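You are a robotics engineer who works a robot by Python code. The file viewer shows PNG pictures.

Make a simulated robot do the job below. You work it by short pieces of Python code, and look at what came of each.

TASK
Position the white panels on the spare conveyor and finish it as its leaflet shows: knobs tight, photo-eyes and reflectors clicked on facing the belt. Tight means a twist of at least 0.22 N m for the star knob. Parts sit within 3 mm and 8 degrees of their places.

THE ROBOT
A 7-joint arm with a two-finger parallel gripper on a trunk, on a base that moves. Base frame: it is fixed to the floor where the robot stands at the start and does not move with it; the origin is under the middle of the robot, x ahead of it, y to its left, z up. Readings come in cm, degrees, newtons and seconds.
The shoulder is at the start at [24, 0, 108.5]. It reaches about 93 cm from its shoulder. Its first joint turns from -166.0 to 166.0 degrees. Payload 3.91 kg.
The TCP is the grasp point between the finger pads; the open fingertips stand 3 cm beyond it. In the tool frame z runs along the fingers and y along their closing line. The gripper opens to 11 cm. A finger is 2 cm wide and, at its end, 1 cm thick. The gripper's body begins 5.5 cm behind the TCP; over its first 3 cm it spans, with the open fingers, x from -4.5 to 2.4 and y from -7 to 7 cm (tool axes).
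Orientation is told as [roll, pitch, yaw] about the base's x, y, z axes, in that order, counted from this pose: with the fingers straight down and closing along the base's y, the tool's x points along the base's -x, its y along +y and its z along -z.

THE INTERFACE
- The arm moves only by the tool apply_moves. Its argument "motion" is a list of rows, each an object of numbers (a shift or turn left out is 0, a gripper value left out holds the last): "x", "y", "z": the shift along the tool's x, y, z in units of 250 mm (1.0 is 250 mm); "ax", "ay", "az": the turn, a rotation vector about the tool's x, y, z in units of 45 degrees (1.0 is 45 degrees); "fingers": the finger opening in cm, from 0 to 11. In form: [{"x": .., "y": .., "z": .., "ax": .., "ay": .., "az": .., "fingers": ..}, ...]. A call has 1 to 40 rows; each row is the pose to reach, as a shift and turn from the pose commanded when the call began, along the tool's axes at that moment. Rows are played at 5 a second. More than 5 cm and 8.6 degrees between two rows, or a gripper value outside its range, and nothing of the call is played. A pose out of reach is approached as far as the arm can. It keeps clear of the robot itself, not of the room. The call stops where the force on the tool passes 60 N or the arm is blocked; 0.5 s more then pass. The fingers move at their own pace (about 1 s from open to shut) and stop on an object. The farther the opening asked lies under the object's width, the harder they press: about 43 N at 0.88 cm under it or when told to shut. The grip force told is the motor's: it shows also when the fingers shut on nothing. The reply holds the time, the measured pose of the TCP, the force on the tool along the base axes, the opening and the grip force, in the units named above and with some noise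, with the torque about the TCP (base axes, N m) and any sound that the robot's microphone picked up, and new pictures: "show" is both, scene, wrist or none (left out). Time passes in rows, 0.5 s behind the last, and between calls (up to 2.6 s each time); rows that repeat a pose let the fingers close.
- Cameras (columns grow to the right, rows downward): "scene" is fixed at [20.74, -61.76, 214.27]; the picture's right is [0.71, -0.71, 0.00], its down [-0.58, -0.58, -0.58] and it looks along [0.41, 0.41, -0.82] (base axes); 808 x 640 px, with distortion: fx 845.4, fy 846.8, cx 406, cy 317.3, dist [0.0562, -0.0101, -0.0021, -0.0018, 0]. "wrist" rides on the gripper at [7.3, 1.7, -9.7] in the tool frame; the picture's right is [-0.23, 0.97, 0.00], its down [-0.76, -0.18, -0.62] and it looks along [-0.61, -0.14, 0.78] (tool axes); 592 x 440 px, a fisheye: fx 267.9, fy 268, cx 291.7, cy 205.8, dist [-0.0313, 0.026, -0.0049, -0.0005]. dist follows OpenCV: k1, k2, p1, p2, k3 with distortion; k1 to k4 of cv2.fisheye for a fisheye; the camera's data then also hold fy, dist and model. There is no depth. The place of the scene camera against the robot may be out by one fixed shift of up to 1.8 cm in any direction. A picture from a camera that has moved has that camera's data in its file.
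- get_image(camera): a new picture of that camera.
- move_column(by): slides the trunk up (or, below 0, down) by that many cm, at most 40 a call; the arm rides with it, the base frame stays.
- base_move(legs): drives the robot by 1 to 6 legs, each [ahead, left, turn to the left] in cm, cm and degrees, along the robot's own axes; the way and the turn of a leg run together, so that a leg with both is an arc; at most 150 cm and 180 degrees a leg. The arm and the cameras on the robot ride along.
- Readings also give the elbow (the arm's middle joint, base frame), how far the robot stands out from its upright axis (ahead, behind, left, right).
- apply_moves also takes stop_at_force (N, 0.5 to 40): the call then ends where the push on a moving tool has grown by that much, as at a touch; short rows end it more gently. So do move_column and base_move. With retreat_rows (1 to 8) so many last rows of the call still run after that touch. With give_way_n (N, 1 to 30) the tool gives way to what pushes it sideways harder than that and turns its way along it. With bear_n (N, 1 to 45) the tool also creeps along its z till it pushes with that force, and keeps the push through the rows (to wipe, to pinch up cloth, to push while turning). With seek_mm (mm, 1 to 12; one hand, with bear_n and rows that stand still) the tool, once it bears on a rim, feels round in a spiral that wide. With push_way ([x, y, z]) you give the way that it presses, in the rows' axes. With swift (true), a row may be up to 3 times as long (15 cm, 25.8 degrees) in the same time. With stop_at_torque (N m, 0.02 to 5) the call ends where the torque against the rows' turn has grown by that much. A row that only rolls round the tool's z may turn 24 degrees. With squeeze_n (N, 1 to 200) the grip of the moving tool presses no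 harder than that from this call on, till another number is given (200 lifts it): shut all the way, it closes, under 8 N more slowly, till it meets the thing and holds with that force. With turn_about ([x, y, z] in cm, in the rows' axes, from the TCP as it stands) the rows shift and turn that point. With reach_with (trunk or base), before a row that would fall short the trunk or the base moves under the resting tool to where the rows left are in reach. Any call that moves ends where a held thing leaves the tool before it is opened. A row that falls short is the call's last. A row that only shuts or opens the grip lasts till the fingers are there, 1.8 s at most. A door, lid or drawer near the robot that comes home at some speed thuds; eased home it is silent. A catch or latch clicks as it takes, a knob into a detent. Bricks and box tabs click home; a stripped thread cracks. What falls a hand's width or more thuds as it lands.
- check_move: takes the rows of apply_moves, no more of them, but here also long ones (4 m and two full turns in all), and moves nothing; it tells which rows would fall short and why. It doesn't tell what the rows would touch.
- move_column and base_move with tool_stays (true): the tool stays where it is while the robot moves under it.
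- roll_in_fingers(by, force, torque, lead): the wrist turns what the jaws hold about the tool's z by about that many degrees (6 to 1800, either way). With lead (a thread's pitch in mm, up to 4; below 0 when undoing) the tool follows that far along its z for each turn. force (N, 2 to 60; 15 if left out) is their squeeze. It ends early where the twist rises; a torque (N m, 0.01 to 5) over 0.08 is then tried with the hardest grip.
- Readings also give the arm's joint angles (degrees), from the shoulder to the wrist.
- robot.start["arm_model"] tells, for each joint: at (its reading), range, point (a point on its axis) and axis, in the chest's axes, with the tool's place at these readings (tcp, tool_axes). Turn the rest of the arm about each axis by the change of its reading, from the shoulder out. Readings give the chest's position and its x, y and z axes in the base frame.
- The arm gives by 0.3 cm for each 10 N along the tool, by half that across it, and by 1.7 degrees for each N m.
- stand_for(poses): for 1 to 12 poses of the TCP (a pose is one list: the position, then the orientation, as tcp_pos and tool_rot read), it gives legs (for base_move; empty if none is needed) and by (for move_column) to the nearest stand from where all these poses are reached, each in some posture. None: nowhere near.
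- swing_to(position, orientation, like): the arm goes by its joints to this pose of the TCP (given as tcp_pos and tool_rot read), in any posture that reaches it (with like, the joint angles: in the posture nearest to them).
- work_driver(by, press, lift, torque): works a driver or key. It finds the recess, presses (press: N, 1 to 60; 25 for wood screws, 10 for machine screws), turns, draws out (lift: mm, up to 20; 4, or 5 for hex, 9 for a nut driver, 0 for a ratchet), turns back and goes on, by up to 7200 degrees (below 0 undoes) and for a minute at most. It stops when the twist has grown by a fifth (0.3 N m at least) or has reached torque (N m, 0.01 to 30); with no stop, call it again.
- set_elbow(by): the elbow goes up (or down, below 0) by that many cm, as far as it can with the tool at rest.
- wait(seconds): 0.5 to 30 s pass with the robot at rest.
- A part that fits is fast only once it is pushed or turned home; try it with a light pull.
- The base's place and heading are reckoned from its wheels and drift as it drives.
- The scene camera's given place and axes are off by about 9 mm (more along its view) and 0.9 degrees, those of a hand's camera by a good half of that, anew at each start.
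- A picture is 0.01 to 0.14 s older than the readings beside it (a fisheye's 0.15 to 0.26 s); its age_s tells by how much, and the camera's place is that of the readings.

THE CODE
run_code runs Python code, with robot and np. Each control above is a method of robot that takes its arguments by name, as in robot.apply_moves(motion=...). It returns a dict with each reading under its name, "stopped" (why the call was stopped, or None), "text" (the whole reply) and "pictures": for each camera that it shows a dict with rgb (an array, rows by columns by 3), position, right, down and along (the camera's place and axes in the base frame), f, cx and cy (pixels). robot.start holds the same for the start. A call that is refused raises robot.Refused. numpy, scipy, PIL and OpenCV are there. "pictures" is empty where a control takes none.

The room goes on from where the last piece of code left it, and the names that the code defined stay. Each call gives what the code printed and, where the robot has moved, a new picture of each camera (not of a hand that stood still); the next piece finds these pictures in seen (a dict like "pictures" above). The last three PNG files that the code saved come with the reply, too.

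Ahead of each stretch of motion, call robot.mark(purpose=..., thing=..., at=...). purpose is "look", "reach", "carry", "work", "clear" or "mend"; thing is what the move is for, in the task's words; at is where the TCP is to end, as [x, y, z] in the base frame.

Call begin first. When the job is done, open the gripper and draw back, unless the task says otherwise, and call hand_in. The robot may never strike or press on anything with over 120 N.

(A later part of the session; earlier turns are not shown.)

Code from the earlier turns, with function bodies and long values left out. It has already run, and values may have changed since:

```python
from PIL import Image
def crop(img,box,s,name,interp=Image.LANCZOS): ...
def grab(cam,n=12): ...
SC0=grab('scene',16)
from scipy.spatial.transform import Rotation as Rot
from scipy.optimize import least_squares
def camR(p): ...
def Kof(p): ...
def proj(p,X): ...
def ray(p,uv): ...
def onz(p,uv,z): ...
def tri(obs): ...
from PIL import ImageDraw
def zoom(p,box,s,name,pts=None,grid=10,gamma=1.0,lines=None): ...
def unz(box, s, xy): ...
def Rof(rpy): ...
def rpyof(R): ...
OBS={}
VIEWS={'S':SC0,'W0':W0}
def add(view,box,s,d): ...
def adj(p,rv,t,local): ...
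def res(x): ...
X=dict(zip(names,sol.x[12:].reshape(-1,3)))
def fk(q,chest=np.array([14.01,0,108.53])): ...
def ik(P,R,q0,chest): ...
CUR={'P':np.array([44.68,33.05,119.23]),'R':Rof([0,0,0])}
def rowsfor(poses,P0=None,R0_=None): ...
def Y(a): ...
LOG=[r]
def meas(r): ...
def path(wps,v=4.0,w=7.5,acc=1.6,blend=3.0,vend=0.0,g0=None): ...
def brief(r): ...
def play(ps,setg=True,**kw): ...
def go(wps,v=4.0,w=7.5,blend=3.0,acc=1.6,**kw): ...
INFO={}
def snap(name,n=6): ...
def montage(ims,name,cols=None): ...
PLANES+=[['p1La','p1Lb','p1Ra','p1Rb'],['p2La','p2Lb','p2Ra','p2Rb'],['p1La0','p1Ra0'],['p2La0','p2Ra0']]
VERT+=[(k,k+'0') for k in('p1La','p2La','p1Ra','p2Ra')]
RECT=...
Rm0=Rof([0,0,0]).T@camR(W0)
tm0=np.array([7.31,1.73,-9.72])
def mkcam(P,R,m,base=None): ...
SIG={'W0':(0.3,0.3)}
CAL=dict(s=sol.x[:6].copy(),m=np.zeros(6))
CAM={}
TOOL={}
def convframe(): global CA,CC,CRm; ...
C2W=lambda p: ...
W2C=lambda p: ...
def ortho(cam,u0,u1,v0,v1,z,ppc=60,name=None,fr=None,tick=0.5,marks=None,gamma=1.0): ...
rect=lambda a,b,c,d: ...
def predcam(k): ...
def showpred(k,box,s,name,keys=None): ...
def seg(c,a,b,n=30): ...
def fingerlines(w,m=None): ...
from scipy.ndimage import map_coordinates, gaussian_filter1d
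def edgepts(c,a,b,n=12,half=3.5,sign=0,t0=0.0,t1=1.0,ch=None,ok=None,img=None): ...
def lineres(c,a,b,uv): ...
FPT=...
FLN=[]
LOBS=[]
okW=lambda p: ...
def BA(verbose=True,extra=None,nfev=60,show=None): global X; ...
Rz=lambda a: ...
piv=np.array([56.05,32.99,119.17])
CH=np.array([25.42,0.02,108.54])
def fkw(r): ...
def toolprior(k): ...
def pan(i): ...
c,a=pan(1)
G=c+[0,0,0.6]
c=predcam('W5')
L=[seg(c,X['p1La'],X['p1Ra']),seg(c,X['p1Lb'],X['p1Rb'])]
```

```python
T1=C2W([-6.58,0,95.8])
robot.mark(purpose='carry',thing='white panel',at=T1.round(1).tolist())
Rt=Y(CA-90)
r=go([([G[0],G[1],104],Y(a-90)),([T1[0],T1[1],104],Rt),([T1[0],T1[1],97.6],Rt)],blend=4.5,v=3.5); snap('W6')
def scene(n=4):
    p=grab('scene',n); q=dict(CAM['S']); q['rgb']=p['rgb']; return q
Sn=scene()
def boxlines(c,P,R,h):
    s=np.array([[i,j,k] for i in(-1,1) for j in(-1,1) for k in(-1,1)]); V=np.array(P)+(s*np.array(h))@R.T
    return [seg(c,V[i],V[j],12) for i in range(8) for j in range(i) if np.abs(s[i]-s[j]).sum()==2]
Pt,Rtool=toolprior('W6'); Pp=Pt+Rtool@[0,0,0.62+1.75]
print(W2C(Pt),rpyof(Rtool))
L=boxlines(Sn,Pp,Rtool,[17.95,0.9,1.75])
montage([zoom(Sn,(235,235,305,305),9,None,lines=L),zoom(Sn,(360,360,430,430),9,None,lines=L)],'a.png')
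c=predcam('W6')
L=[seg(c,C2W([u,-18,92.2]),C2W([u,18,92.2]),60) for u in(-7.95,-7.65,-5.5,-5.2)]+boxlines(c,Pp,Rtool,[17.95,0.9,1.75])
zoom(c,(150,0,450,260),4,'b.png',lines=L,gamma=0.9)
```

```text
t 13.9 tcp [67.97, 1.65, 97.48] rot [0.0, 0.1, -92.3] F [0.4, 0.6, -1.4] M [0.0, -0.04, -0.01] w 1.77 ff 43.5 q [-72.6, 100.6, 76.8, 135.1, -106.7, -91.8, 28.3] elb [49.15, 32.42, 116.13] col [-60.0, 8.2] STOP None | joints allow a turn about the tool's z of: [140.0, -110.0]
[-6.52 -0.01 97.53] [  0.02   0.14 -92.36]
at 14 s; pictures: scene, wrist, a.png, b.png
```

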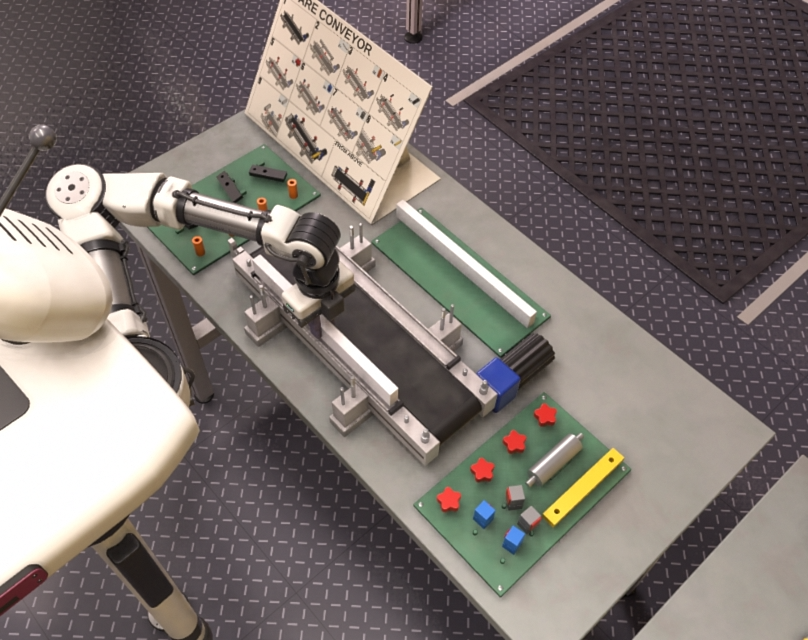

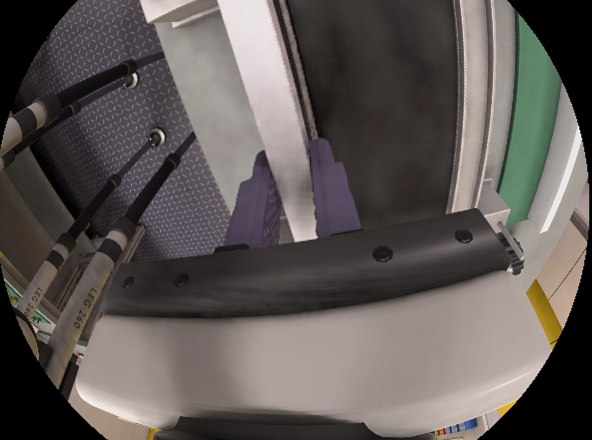

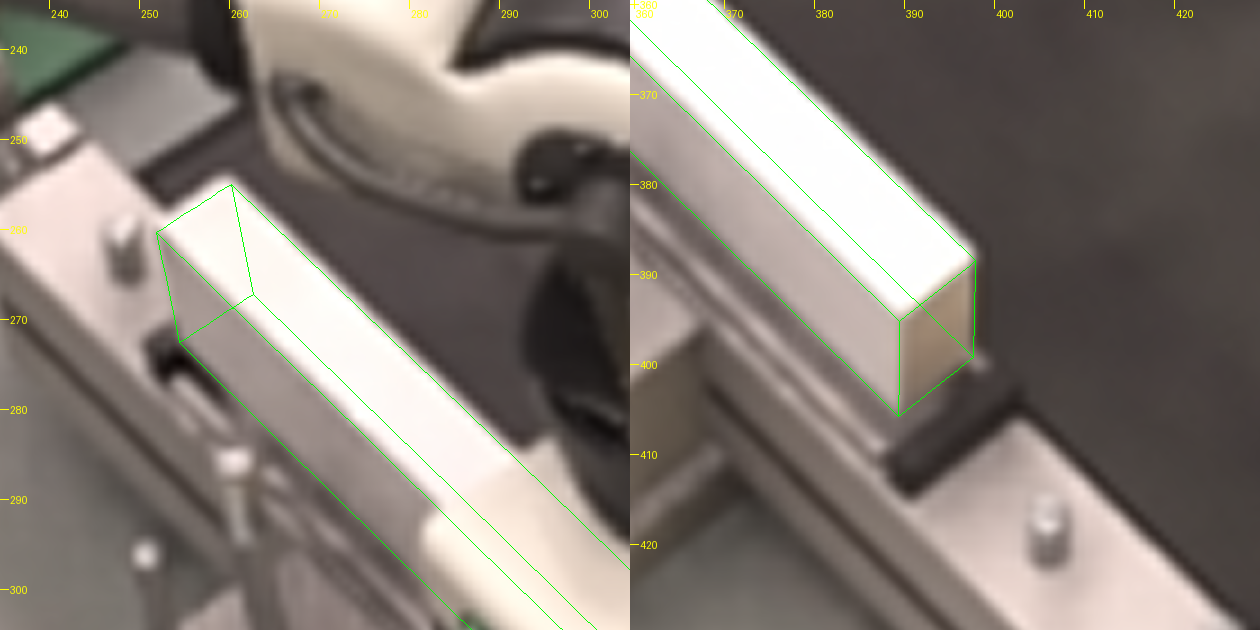

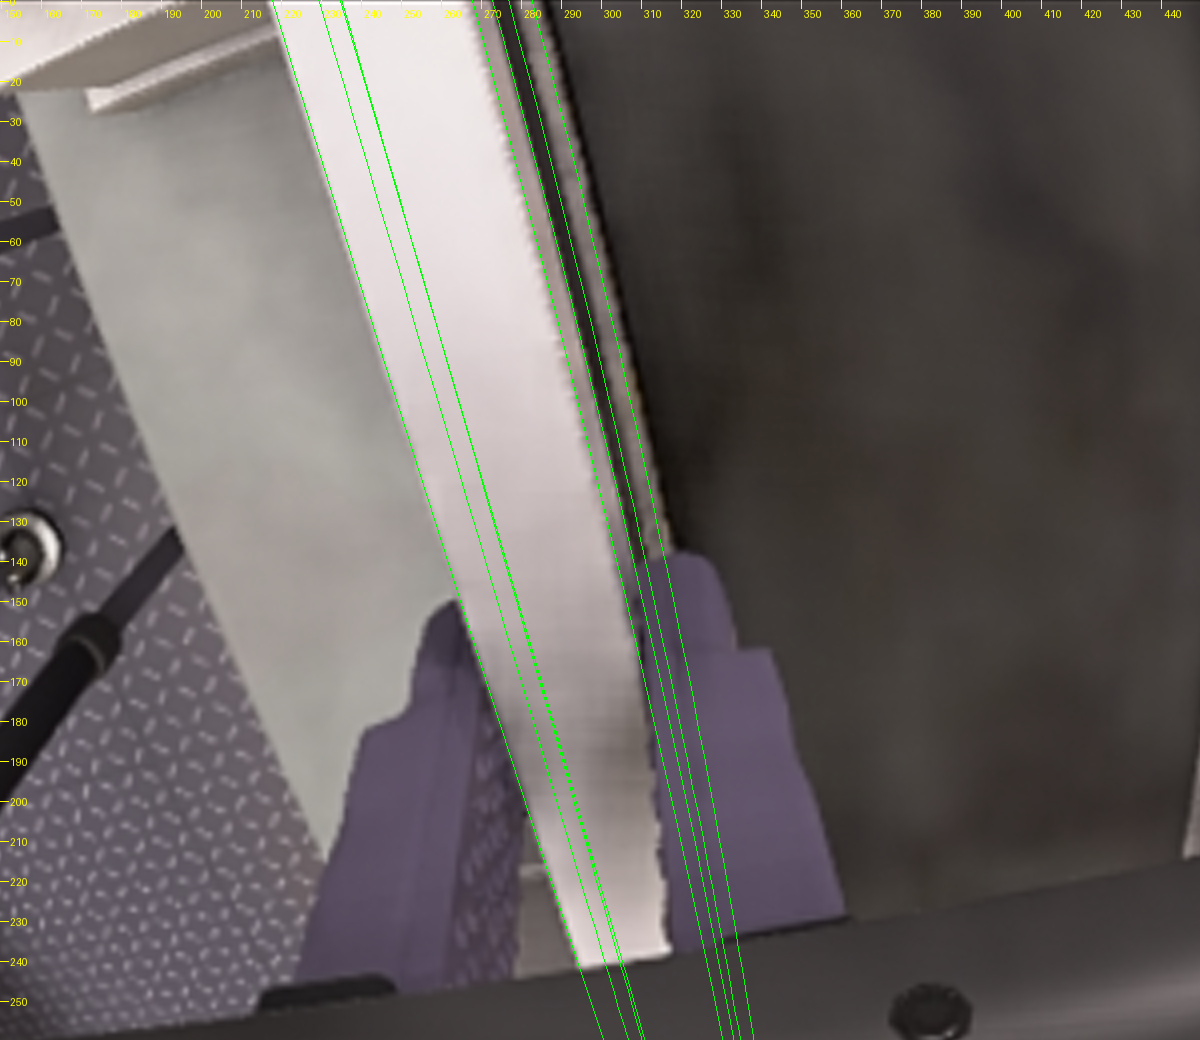

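```python
def down(P,z,R=None,f=6,step=0.4,**kw):
    R=CUR['R'] if R is None else R; P0=CUR['P']; tgt=np.array([P[0],P[1],z]); n=max(1,int(np.ceil(abs(P0[2]-z)/step)))
    ps=[]
    for i in range(1,n+1):
        t=i/n; tl=min(1,t*n/max(1,min(2,n))); p=np.r_[P0[:2]+(tgt[:2]-P0[:2])*tl,P0[2]+(z-P0[2])*t]; ps.append((p,R))
    r=play(ps,stop_at_force=f,**kw); return r
r=down(T1+[0,-0.03,0],95.4,f=6)
print(r['text'])
Sn=scene(); Pt,Rtool=meas(r); L=boxlines(Sn,C2W([-6.58,0,91.7+1.75]),CRm,[0.9,17.95,1.75])
montage([zoom(Sn,(235,240,305,310),9,None,lines=L),zoom(Sn,(360,365,430,435),9,None,lines=L)],'a.png')
```

```text
t 15.7 tcp [67.96, 1.53, 96.12] rot [0.0, 0.0, -92.3] F [-0.3, 0.1, -1.1] M [-0.12, -0.05, 0.02] w 1.77 ff 42.9 q [-72.4, 99.4, 78.6, 135.8, -104.6, -91.0, 27.7] elb [49.38, 32.68, 115.15] col [-60.1, 8.2] STOP stopped in row 6: the force on the tool changed by as much as was asked; the commanded pose now lies on the row's line, as far along as the tool got | joints allow a turn about the tool's z of: [140.0, -130.0] | stopped in row 6: the force on the tool changed by as much as was asked; the commanded pose now lies on the row's line, as far along as the tool got
time: 15.7
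tcp_pos: [67.96, 1.53, 96.12]
tool_rot: [0.0, 0.0, -92.3]
force: [-0.3, 0.1, -1.1]
moment: [-0.12, -0.05, 0.02]
grip_width: 1.77
finger_force: 42.9
joint angles: [-72.4, 99.4, 78.6, 135.8, -104.6, -91.0, 27.7]
elbow: [49.38, 32.68, 115.15]
joints allow a turn about the tool's z of: [140.0, -130.0]
trunk travel left (down, up): [-60.1, 8.2]
robot x, y, heading: [11.19, 0.18, -0.2]
stands out: [62.3, 34.0, 39.3, 34.0]
chest position: [25.33, -0.01, 108.56]
chest axes: [[1.0, -0.0022, 0.0002], [0.0022, 1.0, 0.0], [-0.0002, 0.0, 1.0]]
stopped in row 6: the force on the tool changed by as much as was asked; the commanded pose now lies on the row's line, as far along as the tool got
at 16 s; pictures: scene, wrist, a.png
```

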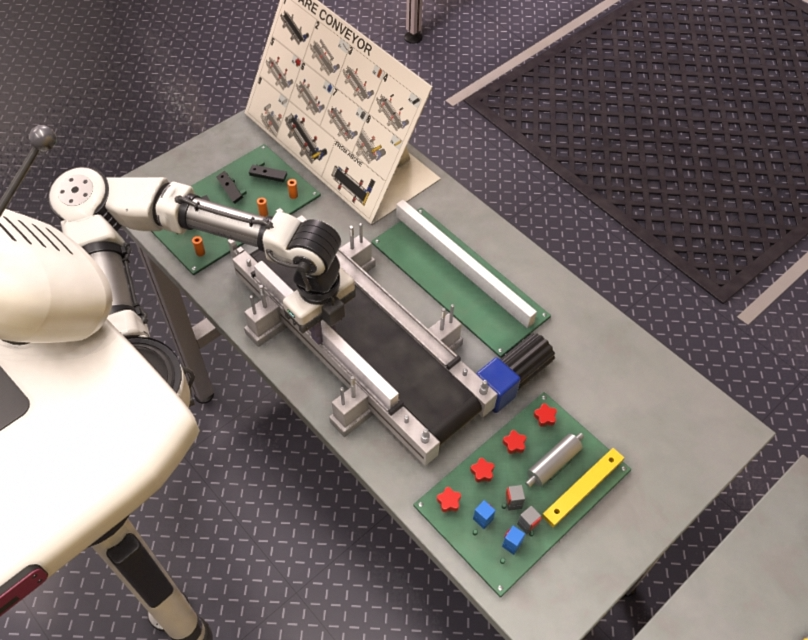

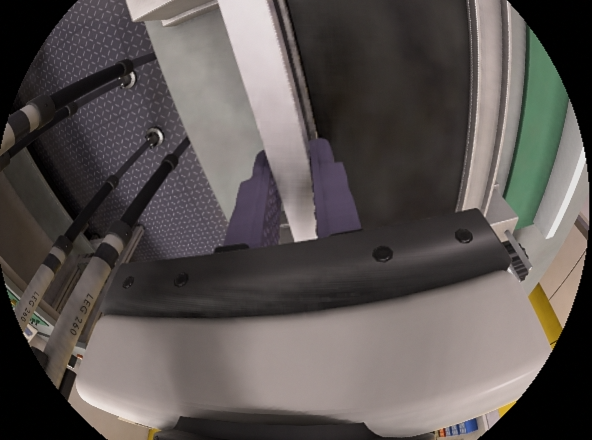

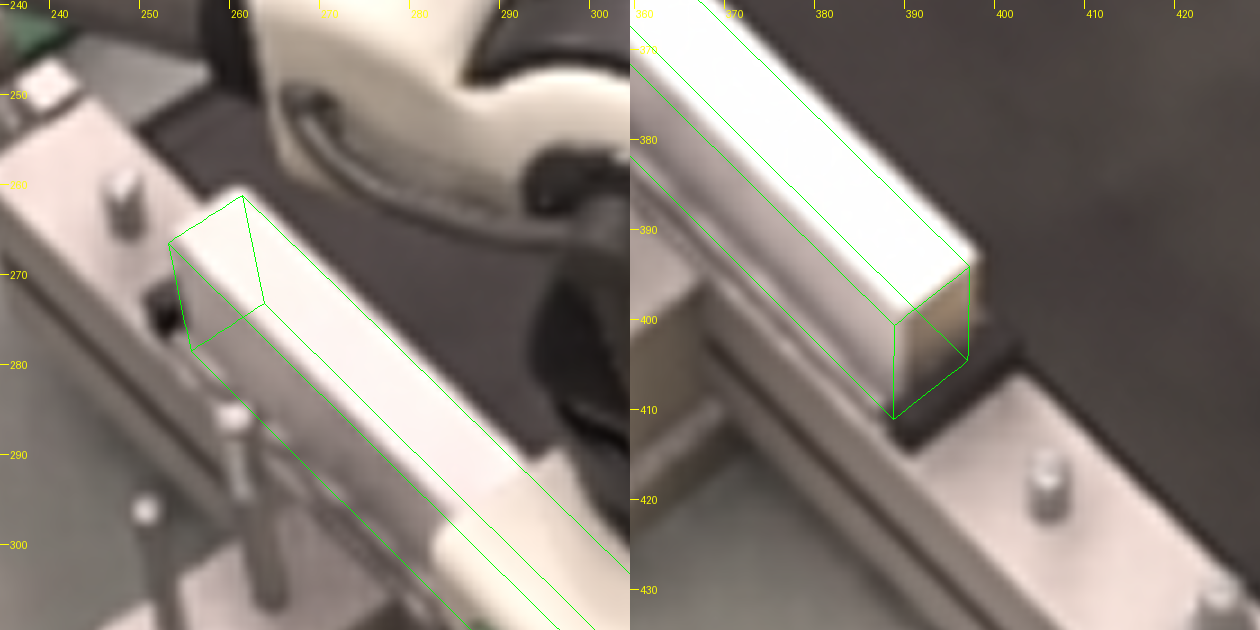

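```python
import matplotlib
matplotlib.use('Agg')
import matplotlib.pyplot as plt
snap('W7'); INFO['W7']['nocmd']=True
def profile(c,u0,u1,v0,v1,z):
    us=np.arange(u0,u1,0.01); vs=np.linspace(v0,v1,25); g=np.asarray(c['rgb'],float).mean(2); out=0
    for v in vs:
        uv=proj(c,C2W(np.c_[us,np.full(len(us),v),np.full(len(us),z)])); out=out+map_coordinates(g,uv[:,::-1].T,order=1)
    return us,out/len(vs)
fig,ax=plt.subplots(8,1,figsize=(14,14))
for a,(k,u0,u1,v0,v1) in zip(ax,[('W3',4,9,2,10),('W2',4,9,13,17),('W4',3,10,2,8),('W6',3,10,0,6),('W2',-9,-4,14,17),('W3',-9,-4,3,10),('W6',-9,-4,3,9),('W7',-9,-4,3,9)]):
    c=CAM.get(k) or predcam(k); us,p=profile(c,u0,u1,v0,v1,92.0); a.plot(us,p); cu=W2C(c['position']); a.set_title(f'{k} cam u {cu[0]:.2f} z {cu[2]:.2f} du/dz {((u0+u1)/2-cu[0])/(cu[2]-92):.2f}',fontsize=9); a.set_xticks(np.arange(u0,u1,0.2)); a.grid(); a.tick_params(labelsize=7)
plt.tight_layout(); plt.savefig('a.png',dpi=90); plt.close()
```

```text
Traceback (most recent call last):
  File "code26", line 2, in <module>
    import matplotlib
ModuleNotFoundError: No module named 'matplotlib'
at 16 s; pictures: none, as the robot has not moved
```

```python
snap('W7'); INFO['W7']['nocmd']=True
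def profile(c,u0,u1,v0,v1,z):
    us=np.arange(u0,u1,0.01); vs=np.linspace(v0,v1,25); g=np.asarray(c['rgb'],float).mean(2); out=0
    for v in vs:
        uv=proj(c,C2W(np.c_[us,np.full(len(us),v),np.full(len(us),z)])); out=out+map_coordinates(g,uv[:,::-1].T,order=1)
    return us,out/len(vs)
def plots(items,name,W=1400,H=150,tick=0.2):
    M=Image.new('RGB',(W,H*len(items)),'white'); d=ImageDraw.Draw(M)
    for i,(t,x,y) in enumerate(items):
        f=lambda u:(u-x[0])/(x[-1]-x[0])*W
        for u in np.arange(np.ceil(x[0]/tick)*tick,x[-1],tick):
            d.line([(f(u),i*H+12),(f(u),i*H+H-14)],fill=(215,215,215)); d.text((f(u)-8,i*H+H-13),f'{u:.1f}',fill=(0,0,0))
        d.line([(f(a),i*H+H-15-(b-y.min())/(np.ptp(y)+1e-9)*(H-30)) for a,b in zip(x,y)],fill=(200,0,0),width=2); d.text((4,i*H+1),t,fill=(0,0,160))
    M.save(name)
it=[]
for (k,u0,u1,v0,v1) in [('W3',4,9,2,10),('W2',4,9,13,17),('W4',3,10,2,8),('W6',3,10,0,6),('W2',-9,-4,14,17),('W3',-9,-4,3,10),('W6',-9,-4,3,9),('W7',-9,-4,3,9)]:
    c=CAM.get(k) or predcam(k); us,p=profile(c,u0,u1,v0,v1,92.0); cu=W2C(c['position']); it.append((f'{k} cam u {cu[0]:.2f} z {cu[2]:.2f} du/dz {((u0+u1)/2-cu[0])/(cu[2]-92):.2f}',us,p))
plots(it,'a.png')
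```

```text
at 16 s; pictures: a.png
```

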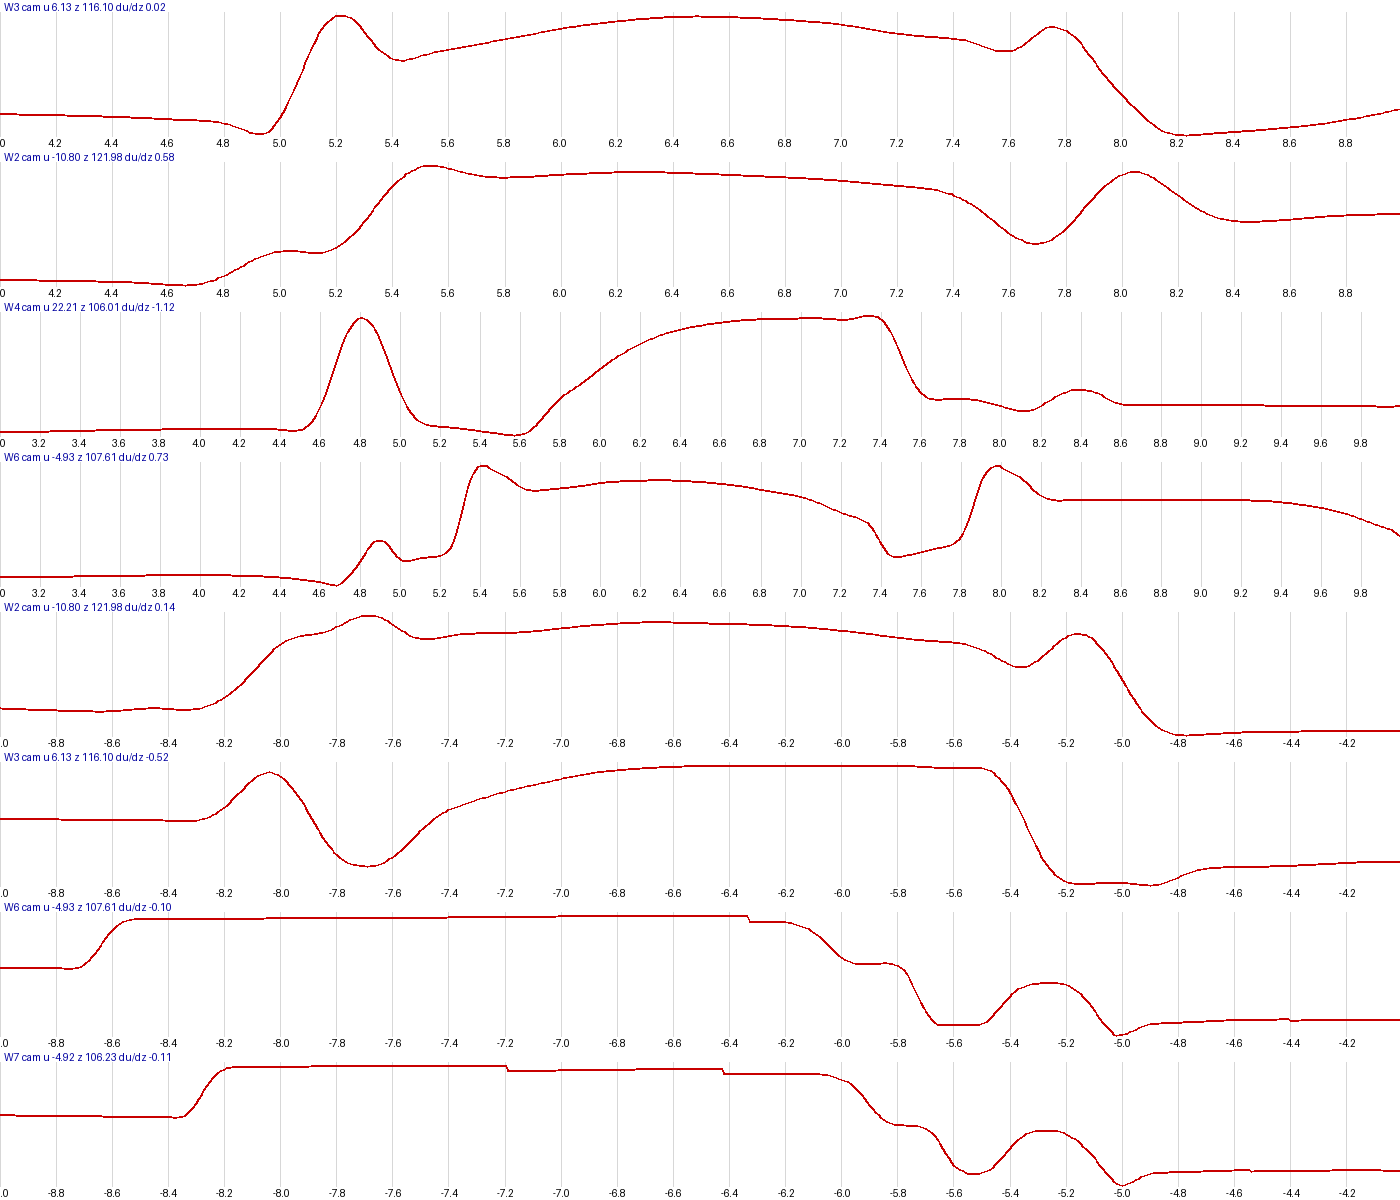

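```python
P,R=CUR['P'].copy(),Y(-92.45)
P=np.array([67.95,1.58,95.92])
r=play([(P,R)])
robot.mark(purpose='clear',thing='white panel',at=[P[0],P[1],102])
r=play([(P,R,3.8)])
c2,a2=pan(2); G=c2+[0,0,0.58]; Rg=Y(a2-90)
robot.mark(purpose='reach',thing='white panel',at=G.round(1).tolist())
r=go([([P[0],P[1],102.5],R,4.2),([95,-1,102.5],Rg),([G[0],G[1],96],Rg)],blend=4); snap('W8')
Sn=scene(); L=boxlines(Sn,C2W([-6.5,0,91.7+1.8]),CRm,[0.9,18,1.8])
montage([zoom(Sn,(235,240,305,310),9,None,lines=L),zoom(Sn,(360,365,430,435),9,None,lines=L)],'a.png')
c=predcam('W8')
L=[seg(c,X['p2La'],X['p2Ra']),seg(c,X['p2Lb'],X['p2Rb'])]
zoom(c,(150,0,450,260),4,'b.png',lines=L,gamma=0.8)
```

```text
t 16.4 tcp [67.95, 1.75, 96.08] rot [-0.1, -0.1, -92.3] F [-0.2, -1.3, 2.8] M [-0.14, 0.01, 0.04] w 1.77 ff 43.2 q [-72.6, 99.2, 78.7, 135.8, -104.6, -91.0, 27.9] elb [49.27, 32.66, 115.2] col [-60.1, 8.2] STOP None | joints allow a turn about the tool's z of: [140.0, -140.0]
t 17.5 tcp [67.96, 1.74, 96.08] rot [-0.1, 0.0, -92.3] F [0.2, 0.6, -0.2] M [0.04, 0.02, 0.01] w 3.79 ff 0.1 q [-72.5, 99.2, 78.7, 135.8, -104.6, -91.1, 27.8] elb [49.27, 32.8, 114.96] col [-60.0, 8.2] STOP None | mean force: [-0.36, -0.2, -0.55] | joints allow a turn about the tool's z of: [140.0, -140.0]
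t 20.7 tcp [100.21, -1.29, 95.92] rot [-0.1, -0.1, -93.0] F [-0.5, 0.0, -0.6] M [0.02, 0.0, 0.03] w 4.28 ff 0.0 q [-30.4, 97.7, 89.7, 62.1, -96.7, -94.0, 60.7] elb [68.04, 14.92, 113.63] col [-60.0, 8.2] STOP None | joints allow a turn about the tool's z of: [110.0, -230.0]
at 21 s; pictures: scene, wrist, a.png, b.png
```

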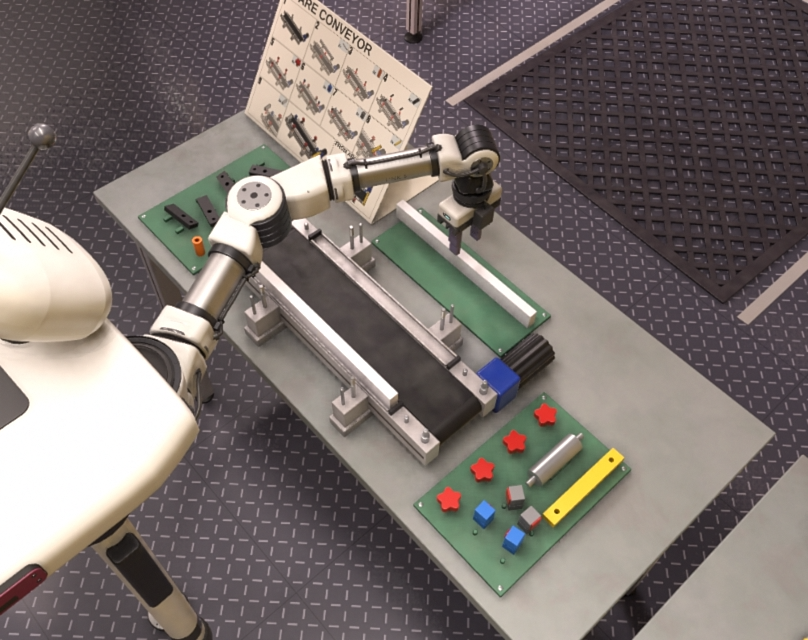

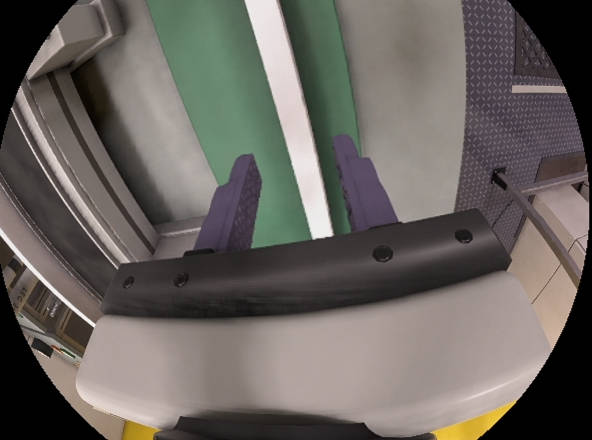

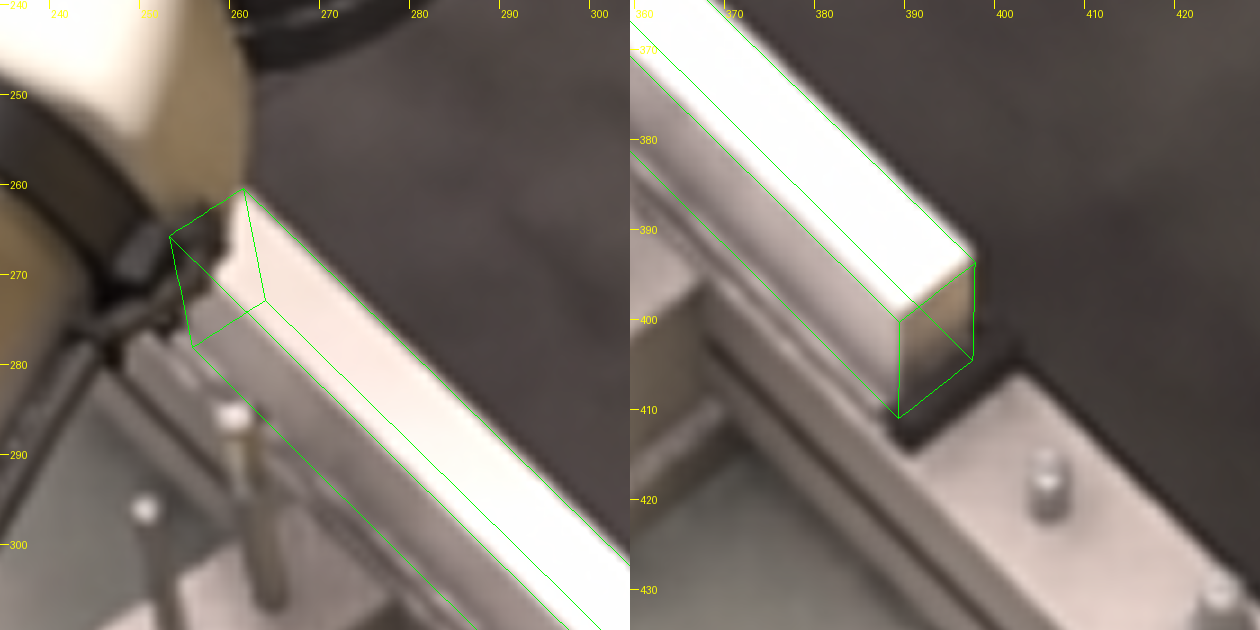

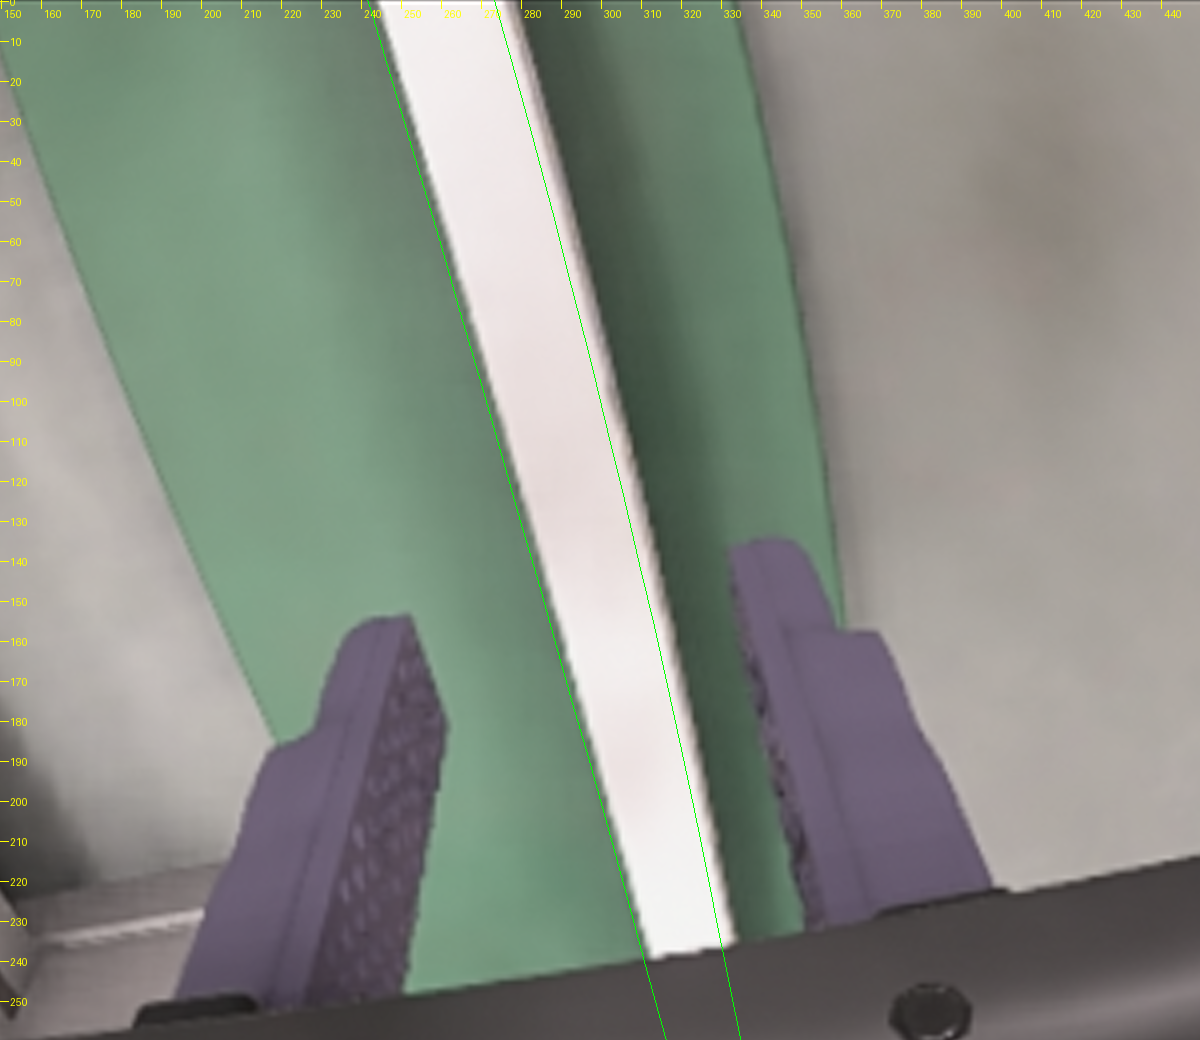

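```python
CUR['R']=Rz(-0.25)@CUR['R']; INFO['W8']['cmd']=(CUR['P'].copy(),CUR['R'].copy())
def play(ps,setg=True,quiet=False,**kw):
    if not setg: ps=[(p[0],p[1]) for p in ps]
    P0,Rr=CUR['P'].copy(),CUR['R'].copy()
    r=robot.apply_moves(motion=rowsfor(ps),**kw); LOG.append(r); brief(r)
    if len(ps[-1])>2 and ps[-1][2] is not None: CUR['g']=ps[-1][2]
    Pm,Rm=meas(r); Pf,Rf=fkw(r); Pe=(Pm+Pf)/2
    if kw.get('seek_mm') or kw.get('give_way_n'):
        CUR['P'],CUR['R']=Pe,ps[-1][1]
    elif kw.get('bear_n'):
        CUR['P'],CUR['R']=np.r_[ps[-1][0][:2],Pe[2]],ps[-1][1]
    elif r['stopped']:
        K=[(P0,Rr)]+[(np.array(p[0],float),p[1]) for p in ps]; best=None
        for a,b in zip(K,K[1:]):
            for t in np.linspace(0,1,41):
                p=a[0]+(b[0]-a[0])*t; R=Rot.from_rotvec(Rot.from_matrix(b[1]@a[1].T).as_rotvec()*t).as_matrix()@a[1]
                e=np.linalg.norm(p-Pe)+0.1*np.degrees(Rot.from_matrix(R@Rm.T).magnitude())
                if best is None or e<best[0]: best=(e,p,R)
        CUR['P'],CUR['R']=best[1],best[2]
    else: CUR['P'],CUR['R']=np.array(ps[-1][0],float),ps[-1][1]
    print('   read-cmd',Pm-CUR['P'],'fk-cmd',Pf-CUR['P'],'rot',Rot.from_matrix(Rm@CUR['R'].T).as_rotvec(degrees=True),Rot.from_matrix(Rf@CUR['R'].T).as_rotvec(degrees=True))
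    return r
G=G+[0.08,0,0]
r=go([(G,Rg)],v=2.5)
r=play([(G,Rg,0.6)])
T2=C2W([6.5,0,96.0])
robot.mark(purpose='carry',thing='white panel',at=T2.round(1).tolist())
r=go([([G[0],G[1],104],Rg),([T2[0],T2[1],104],Rt),([T2[0],T2[1],97.7],Rt)],blend=4.5,v=3.5); snap('W9')
Sn=scene(); Pt,Rtool=toolprior('W9'); Pp=Pt+Rtool@[0,0,0.6+1.8]
print(W2C(Pt),rpyof(Rtool))
L=boxlines(Sn,Pp,Rtool,[18,0.9,1.8])
montage([zoom(Sn,(285,200,355,270),9,None,lines=L),zoom(Sn,(410,315,480,385),9,None,lines=L)],'a.png')
c=predcam('W9'); us,p=profile(c,4,9,3,9,92.34); print(W2C(c['position'])); plots([('W9',us,p)],'b.png',H=300)
```

```text
t 22.1 tcp [100.03, -1.44, 89.78] rot [0.0, -0.1, -92.8] F [-0.6, 0.1, 0.1] M [0.04, 0.01, -0.02] w 4.28 ff 0.0 q [-31.0, 92.6, 92.1, 63.9, -93.3, -89.2, 59.8] elb [68.0, 15.39, 110.51] col [-60.0, 8.2] STOP None | joints allow a turn about the tool's z of: [110.0, -230.0]
   read-cmd [-0.18 -0.1  -0.13] fk-cmd [ 0.02  0.11 -0.62] rot [-0.1   0.   -0.22] [-0.08 -0.04 -0.17]
t 23.1 tcp [100.14, -1.37, 89.9] rot [-0.1, 0.0, -92.4] F [1.1, 0.7, -0.1] M [-0.01, 0.03, 0.03] w 1.78 ff 42.7 q [-30.9, 92.6, 92.1, 63.9, -93.3, -89.3, 59.3] elb [67.65, 15.18, 110.58] col [-60.6, 7.7] STOP None | mean force: [-0.1, -0.41, -0.05] | joints allow a turn about the tool's z of: [110.0, -230.0]
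   read-cmd [-0.07 -0.03 -0.01] fk-cmd [-0.01  0.02 -0.02] rot [0.   0.1  0.18] [-0.03  0.05  0.23]
t 26.3 tcp [80.9, 1.26, 97.71] rot [0.0, 0.0, -92.5] F [0.1, 0.3, -2.2] M [-0.02, 0.0, -0.02] w 1.78 ff 42.9 q [-58.2, 99.5, 82.5, 111.1, -101.6, -93.5, 38.4] elb [57.12, 28.22, 115.2] col [-60.6, 7.7] STOP None | joints allow a turn about the tool's z of: [130.0, -220.0]
   read-cmd [-0.09  0.12  0.01] fk-cmd [0.01 0.07 0.23] rot [0.   0.   0.05] [-0.01  0.03  0.15]
[ 6.46  0.07 97.76] [  0.01  -0.   -92.43]
[  8.06   7.   107.83]
at 26 s; pictures: scene, wrist, a.png, b.png
```

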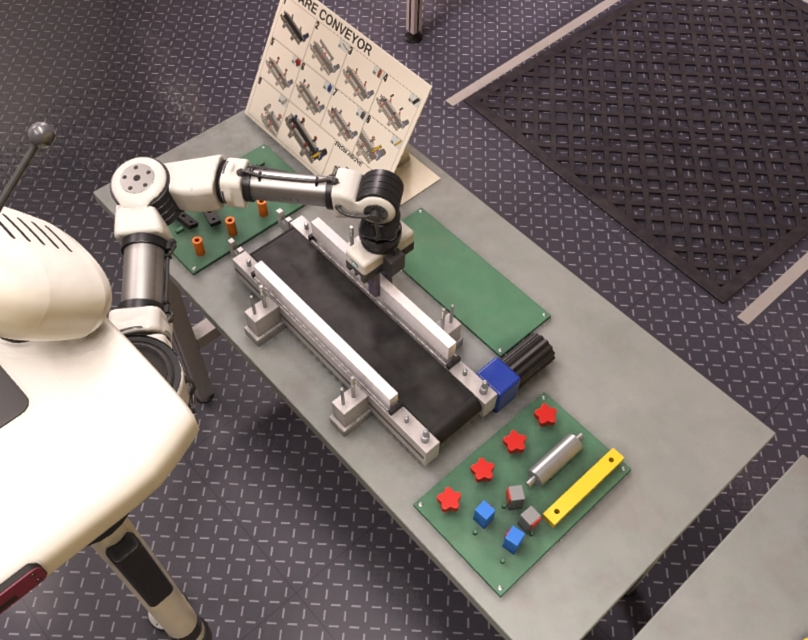

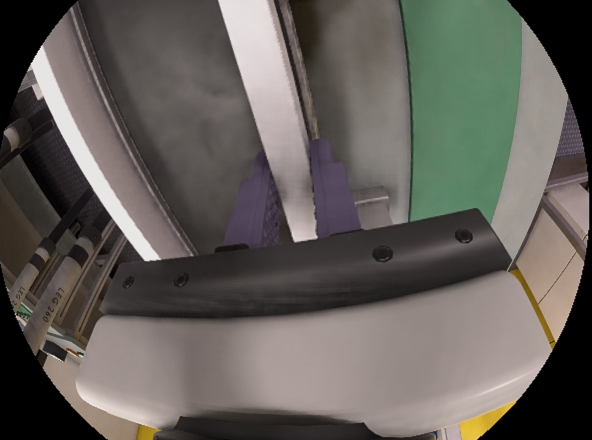

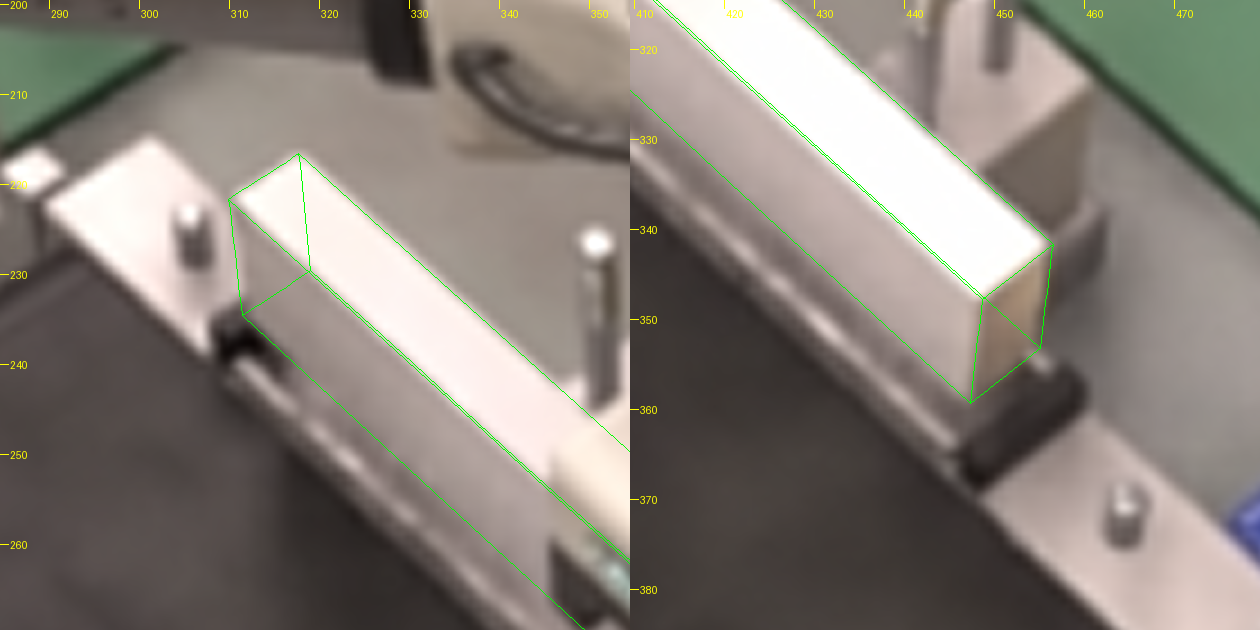

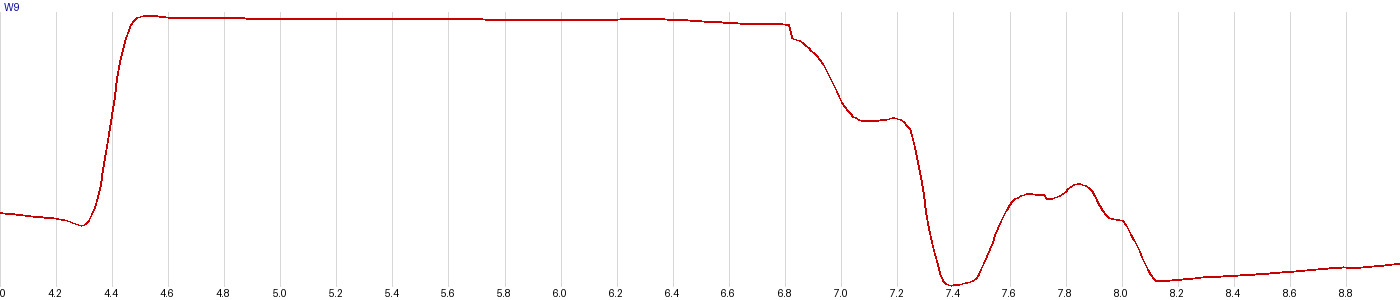

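```python
r=down(T2+[0.03,-0.03,0],95.85,f=7)
Sn=scene(); L=boxlines(Sn,C2W([6.5,0,91.75+1.8]),CRm,[0.9,18,1.8])
montage([zoom(Sn,(285,200,355,270),9,None,lines=L),zoom(Sn,(410,315,480,385),9,None,lines=L)],'a.png')
```

```text
t 27.6 tcp [80.9, 1.06, 96.01] rot [0.1, 0.0, -92.3] F [-0.4, -0.5, 2.4] M [0.0, 0.08, -0.04] w 1.78 ff 43.3 q [-58.1, 98.1, 83.9, 111.6, -99.8, -92.6, 38.0] elb [57.51, 28.25, 114.35] col [-60.6, 7.7] STOP None | joints allow a turn about the tool's z of: [130.0, -220.0]
   read-cmd [-0.12 -0.05  0.16] fk-cmd [0.05 0.03 0.49] rot [-0.   -0.1   0.25] [-0.05 -0.01  0.27]
at 28 s; pictures: scene, wrist, a.png
```

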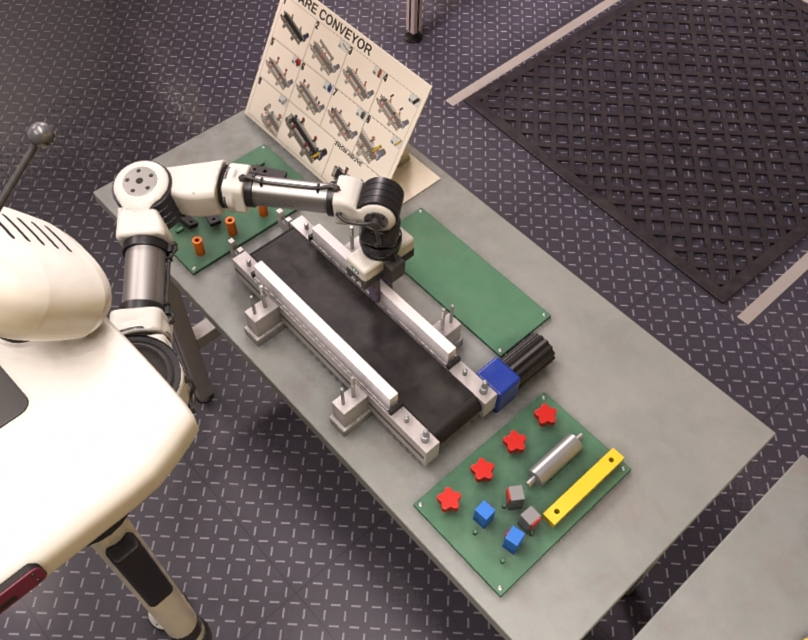

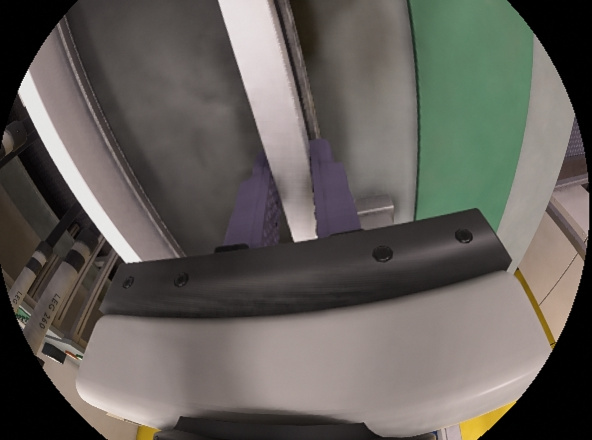

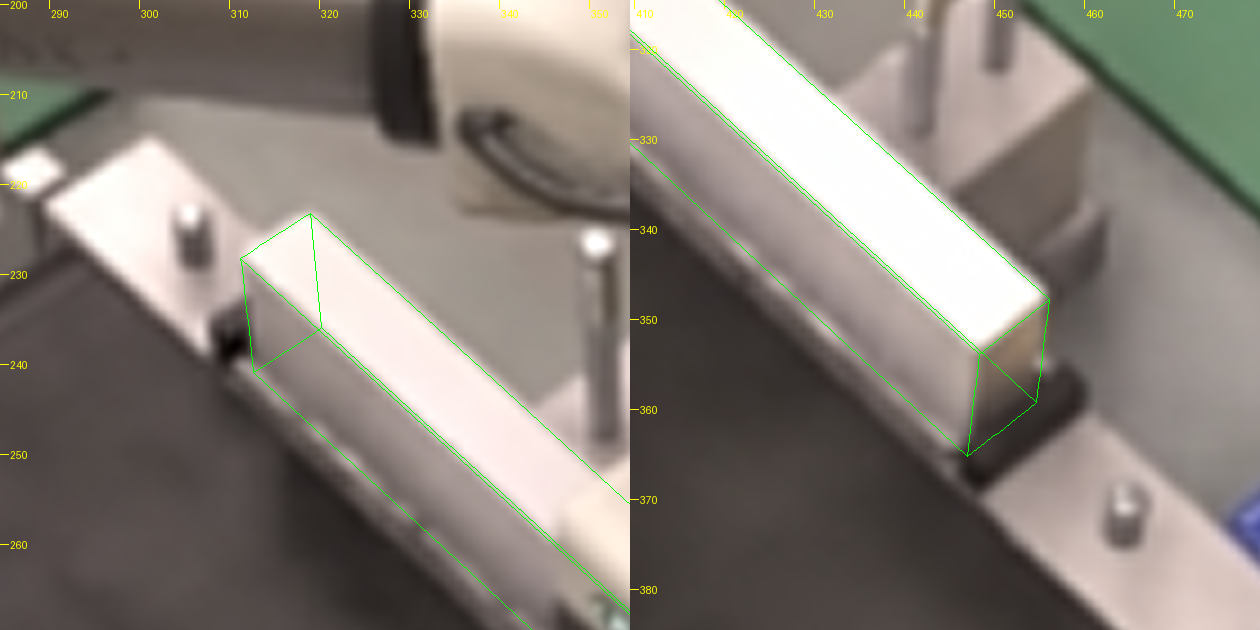

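```python
def fkw(r):
    p,R,_=fk(r['joint angles'],np.zeros(3))
    return np.r_[CH[:2],r['chest position'][2]]+Rz(-0.13)@p,Rz(-0.13)@R
P,R=CUR['P'].copy(),CUR['R']
robot.mark(purpose='clear',thing='white panel',at=[P[0],P[1],102.5])
r=play([(P,R,3.8)])
Rc=Y(CA); s=X['sl4']
robot.mark(purpose='reach',thing='orange sleeve',at=[s[0],s[1],90.6])
r=go([([P[0],P[1],102.8],R,3.8),([s[0]-1,s[1]-4,102.3],Y(CA-4),3.4),([s[0],s[1],95.5],Rc)],blend=4); snap('W10')
showpred('W10',(0,0,592,300),2.5,'a.png')
```

```text
t 28.8 tcp [80.92, 1.06, 96.02] rot [0.1, 0.0, -92.5] F [-0.4, 0.7, 0.2] M [0.0, 0.02, -0.02] w 3.76 ff 0.1 q [-58.1, 98.0, 83.9, 111.6, -99.8, -92.7, 38.1] elb [57.51, 28.25, 114.35] col [-60.4, 7.9] STOP None | mean force: [-0.32, 0.14, -0.65] | joints allow a turn about the tool's z of: [130.0, -220.0]
   read-cmd [-0.1  -0.05  0.17] fk-cmd [0.02 0.04 0.2 ] rot [-0.   -0.1   0.05] [-0.05  0.1   0.17]
t 32.9 tcp [88.98, 35.07, 95.45] rot [0.1, -0.2, -2.7] F [0.9, -0.1, -0.1] M [0.0, 0.02, -0.02] w 3.48 ff 0.2 q [-66.2, 99.0, 91.7, 65.3, -98.8, -92.0, 3.2] elb [52.84, 31.5, 114.21] col [-60.4, 7.9] STOP None | joints allow a turn about the tool's z of: [160.0, -180.0]
   read-cmd [ 0.    0.13 -0.05] fk-cmd [0.08 0.12 0.23] rot [ 0.09 -0.2  -0.15] [ 0.08 -0.23  0.09]
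at 33 s; pictures: scene, wrist, a.png
```

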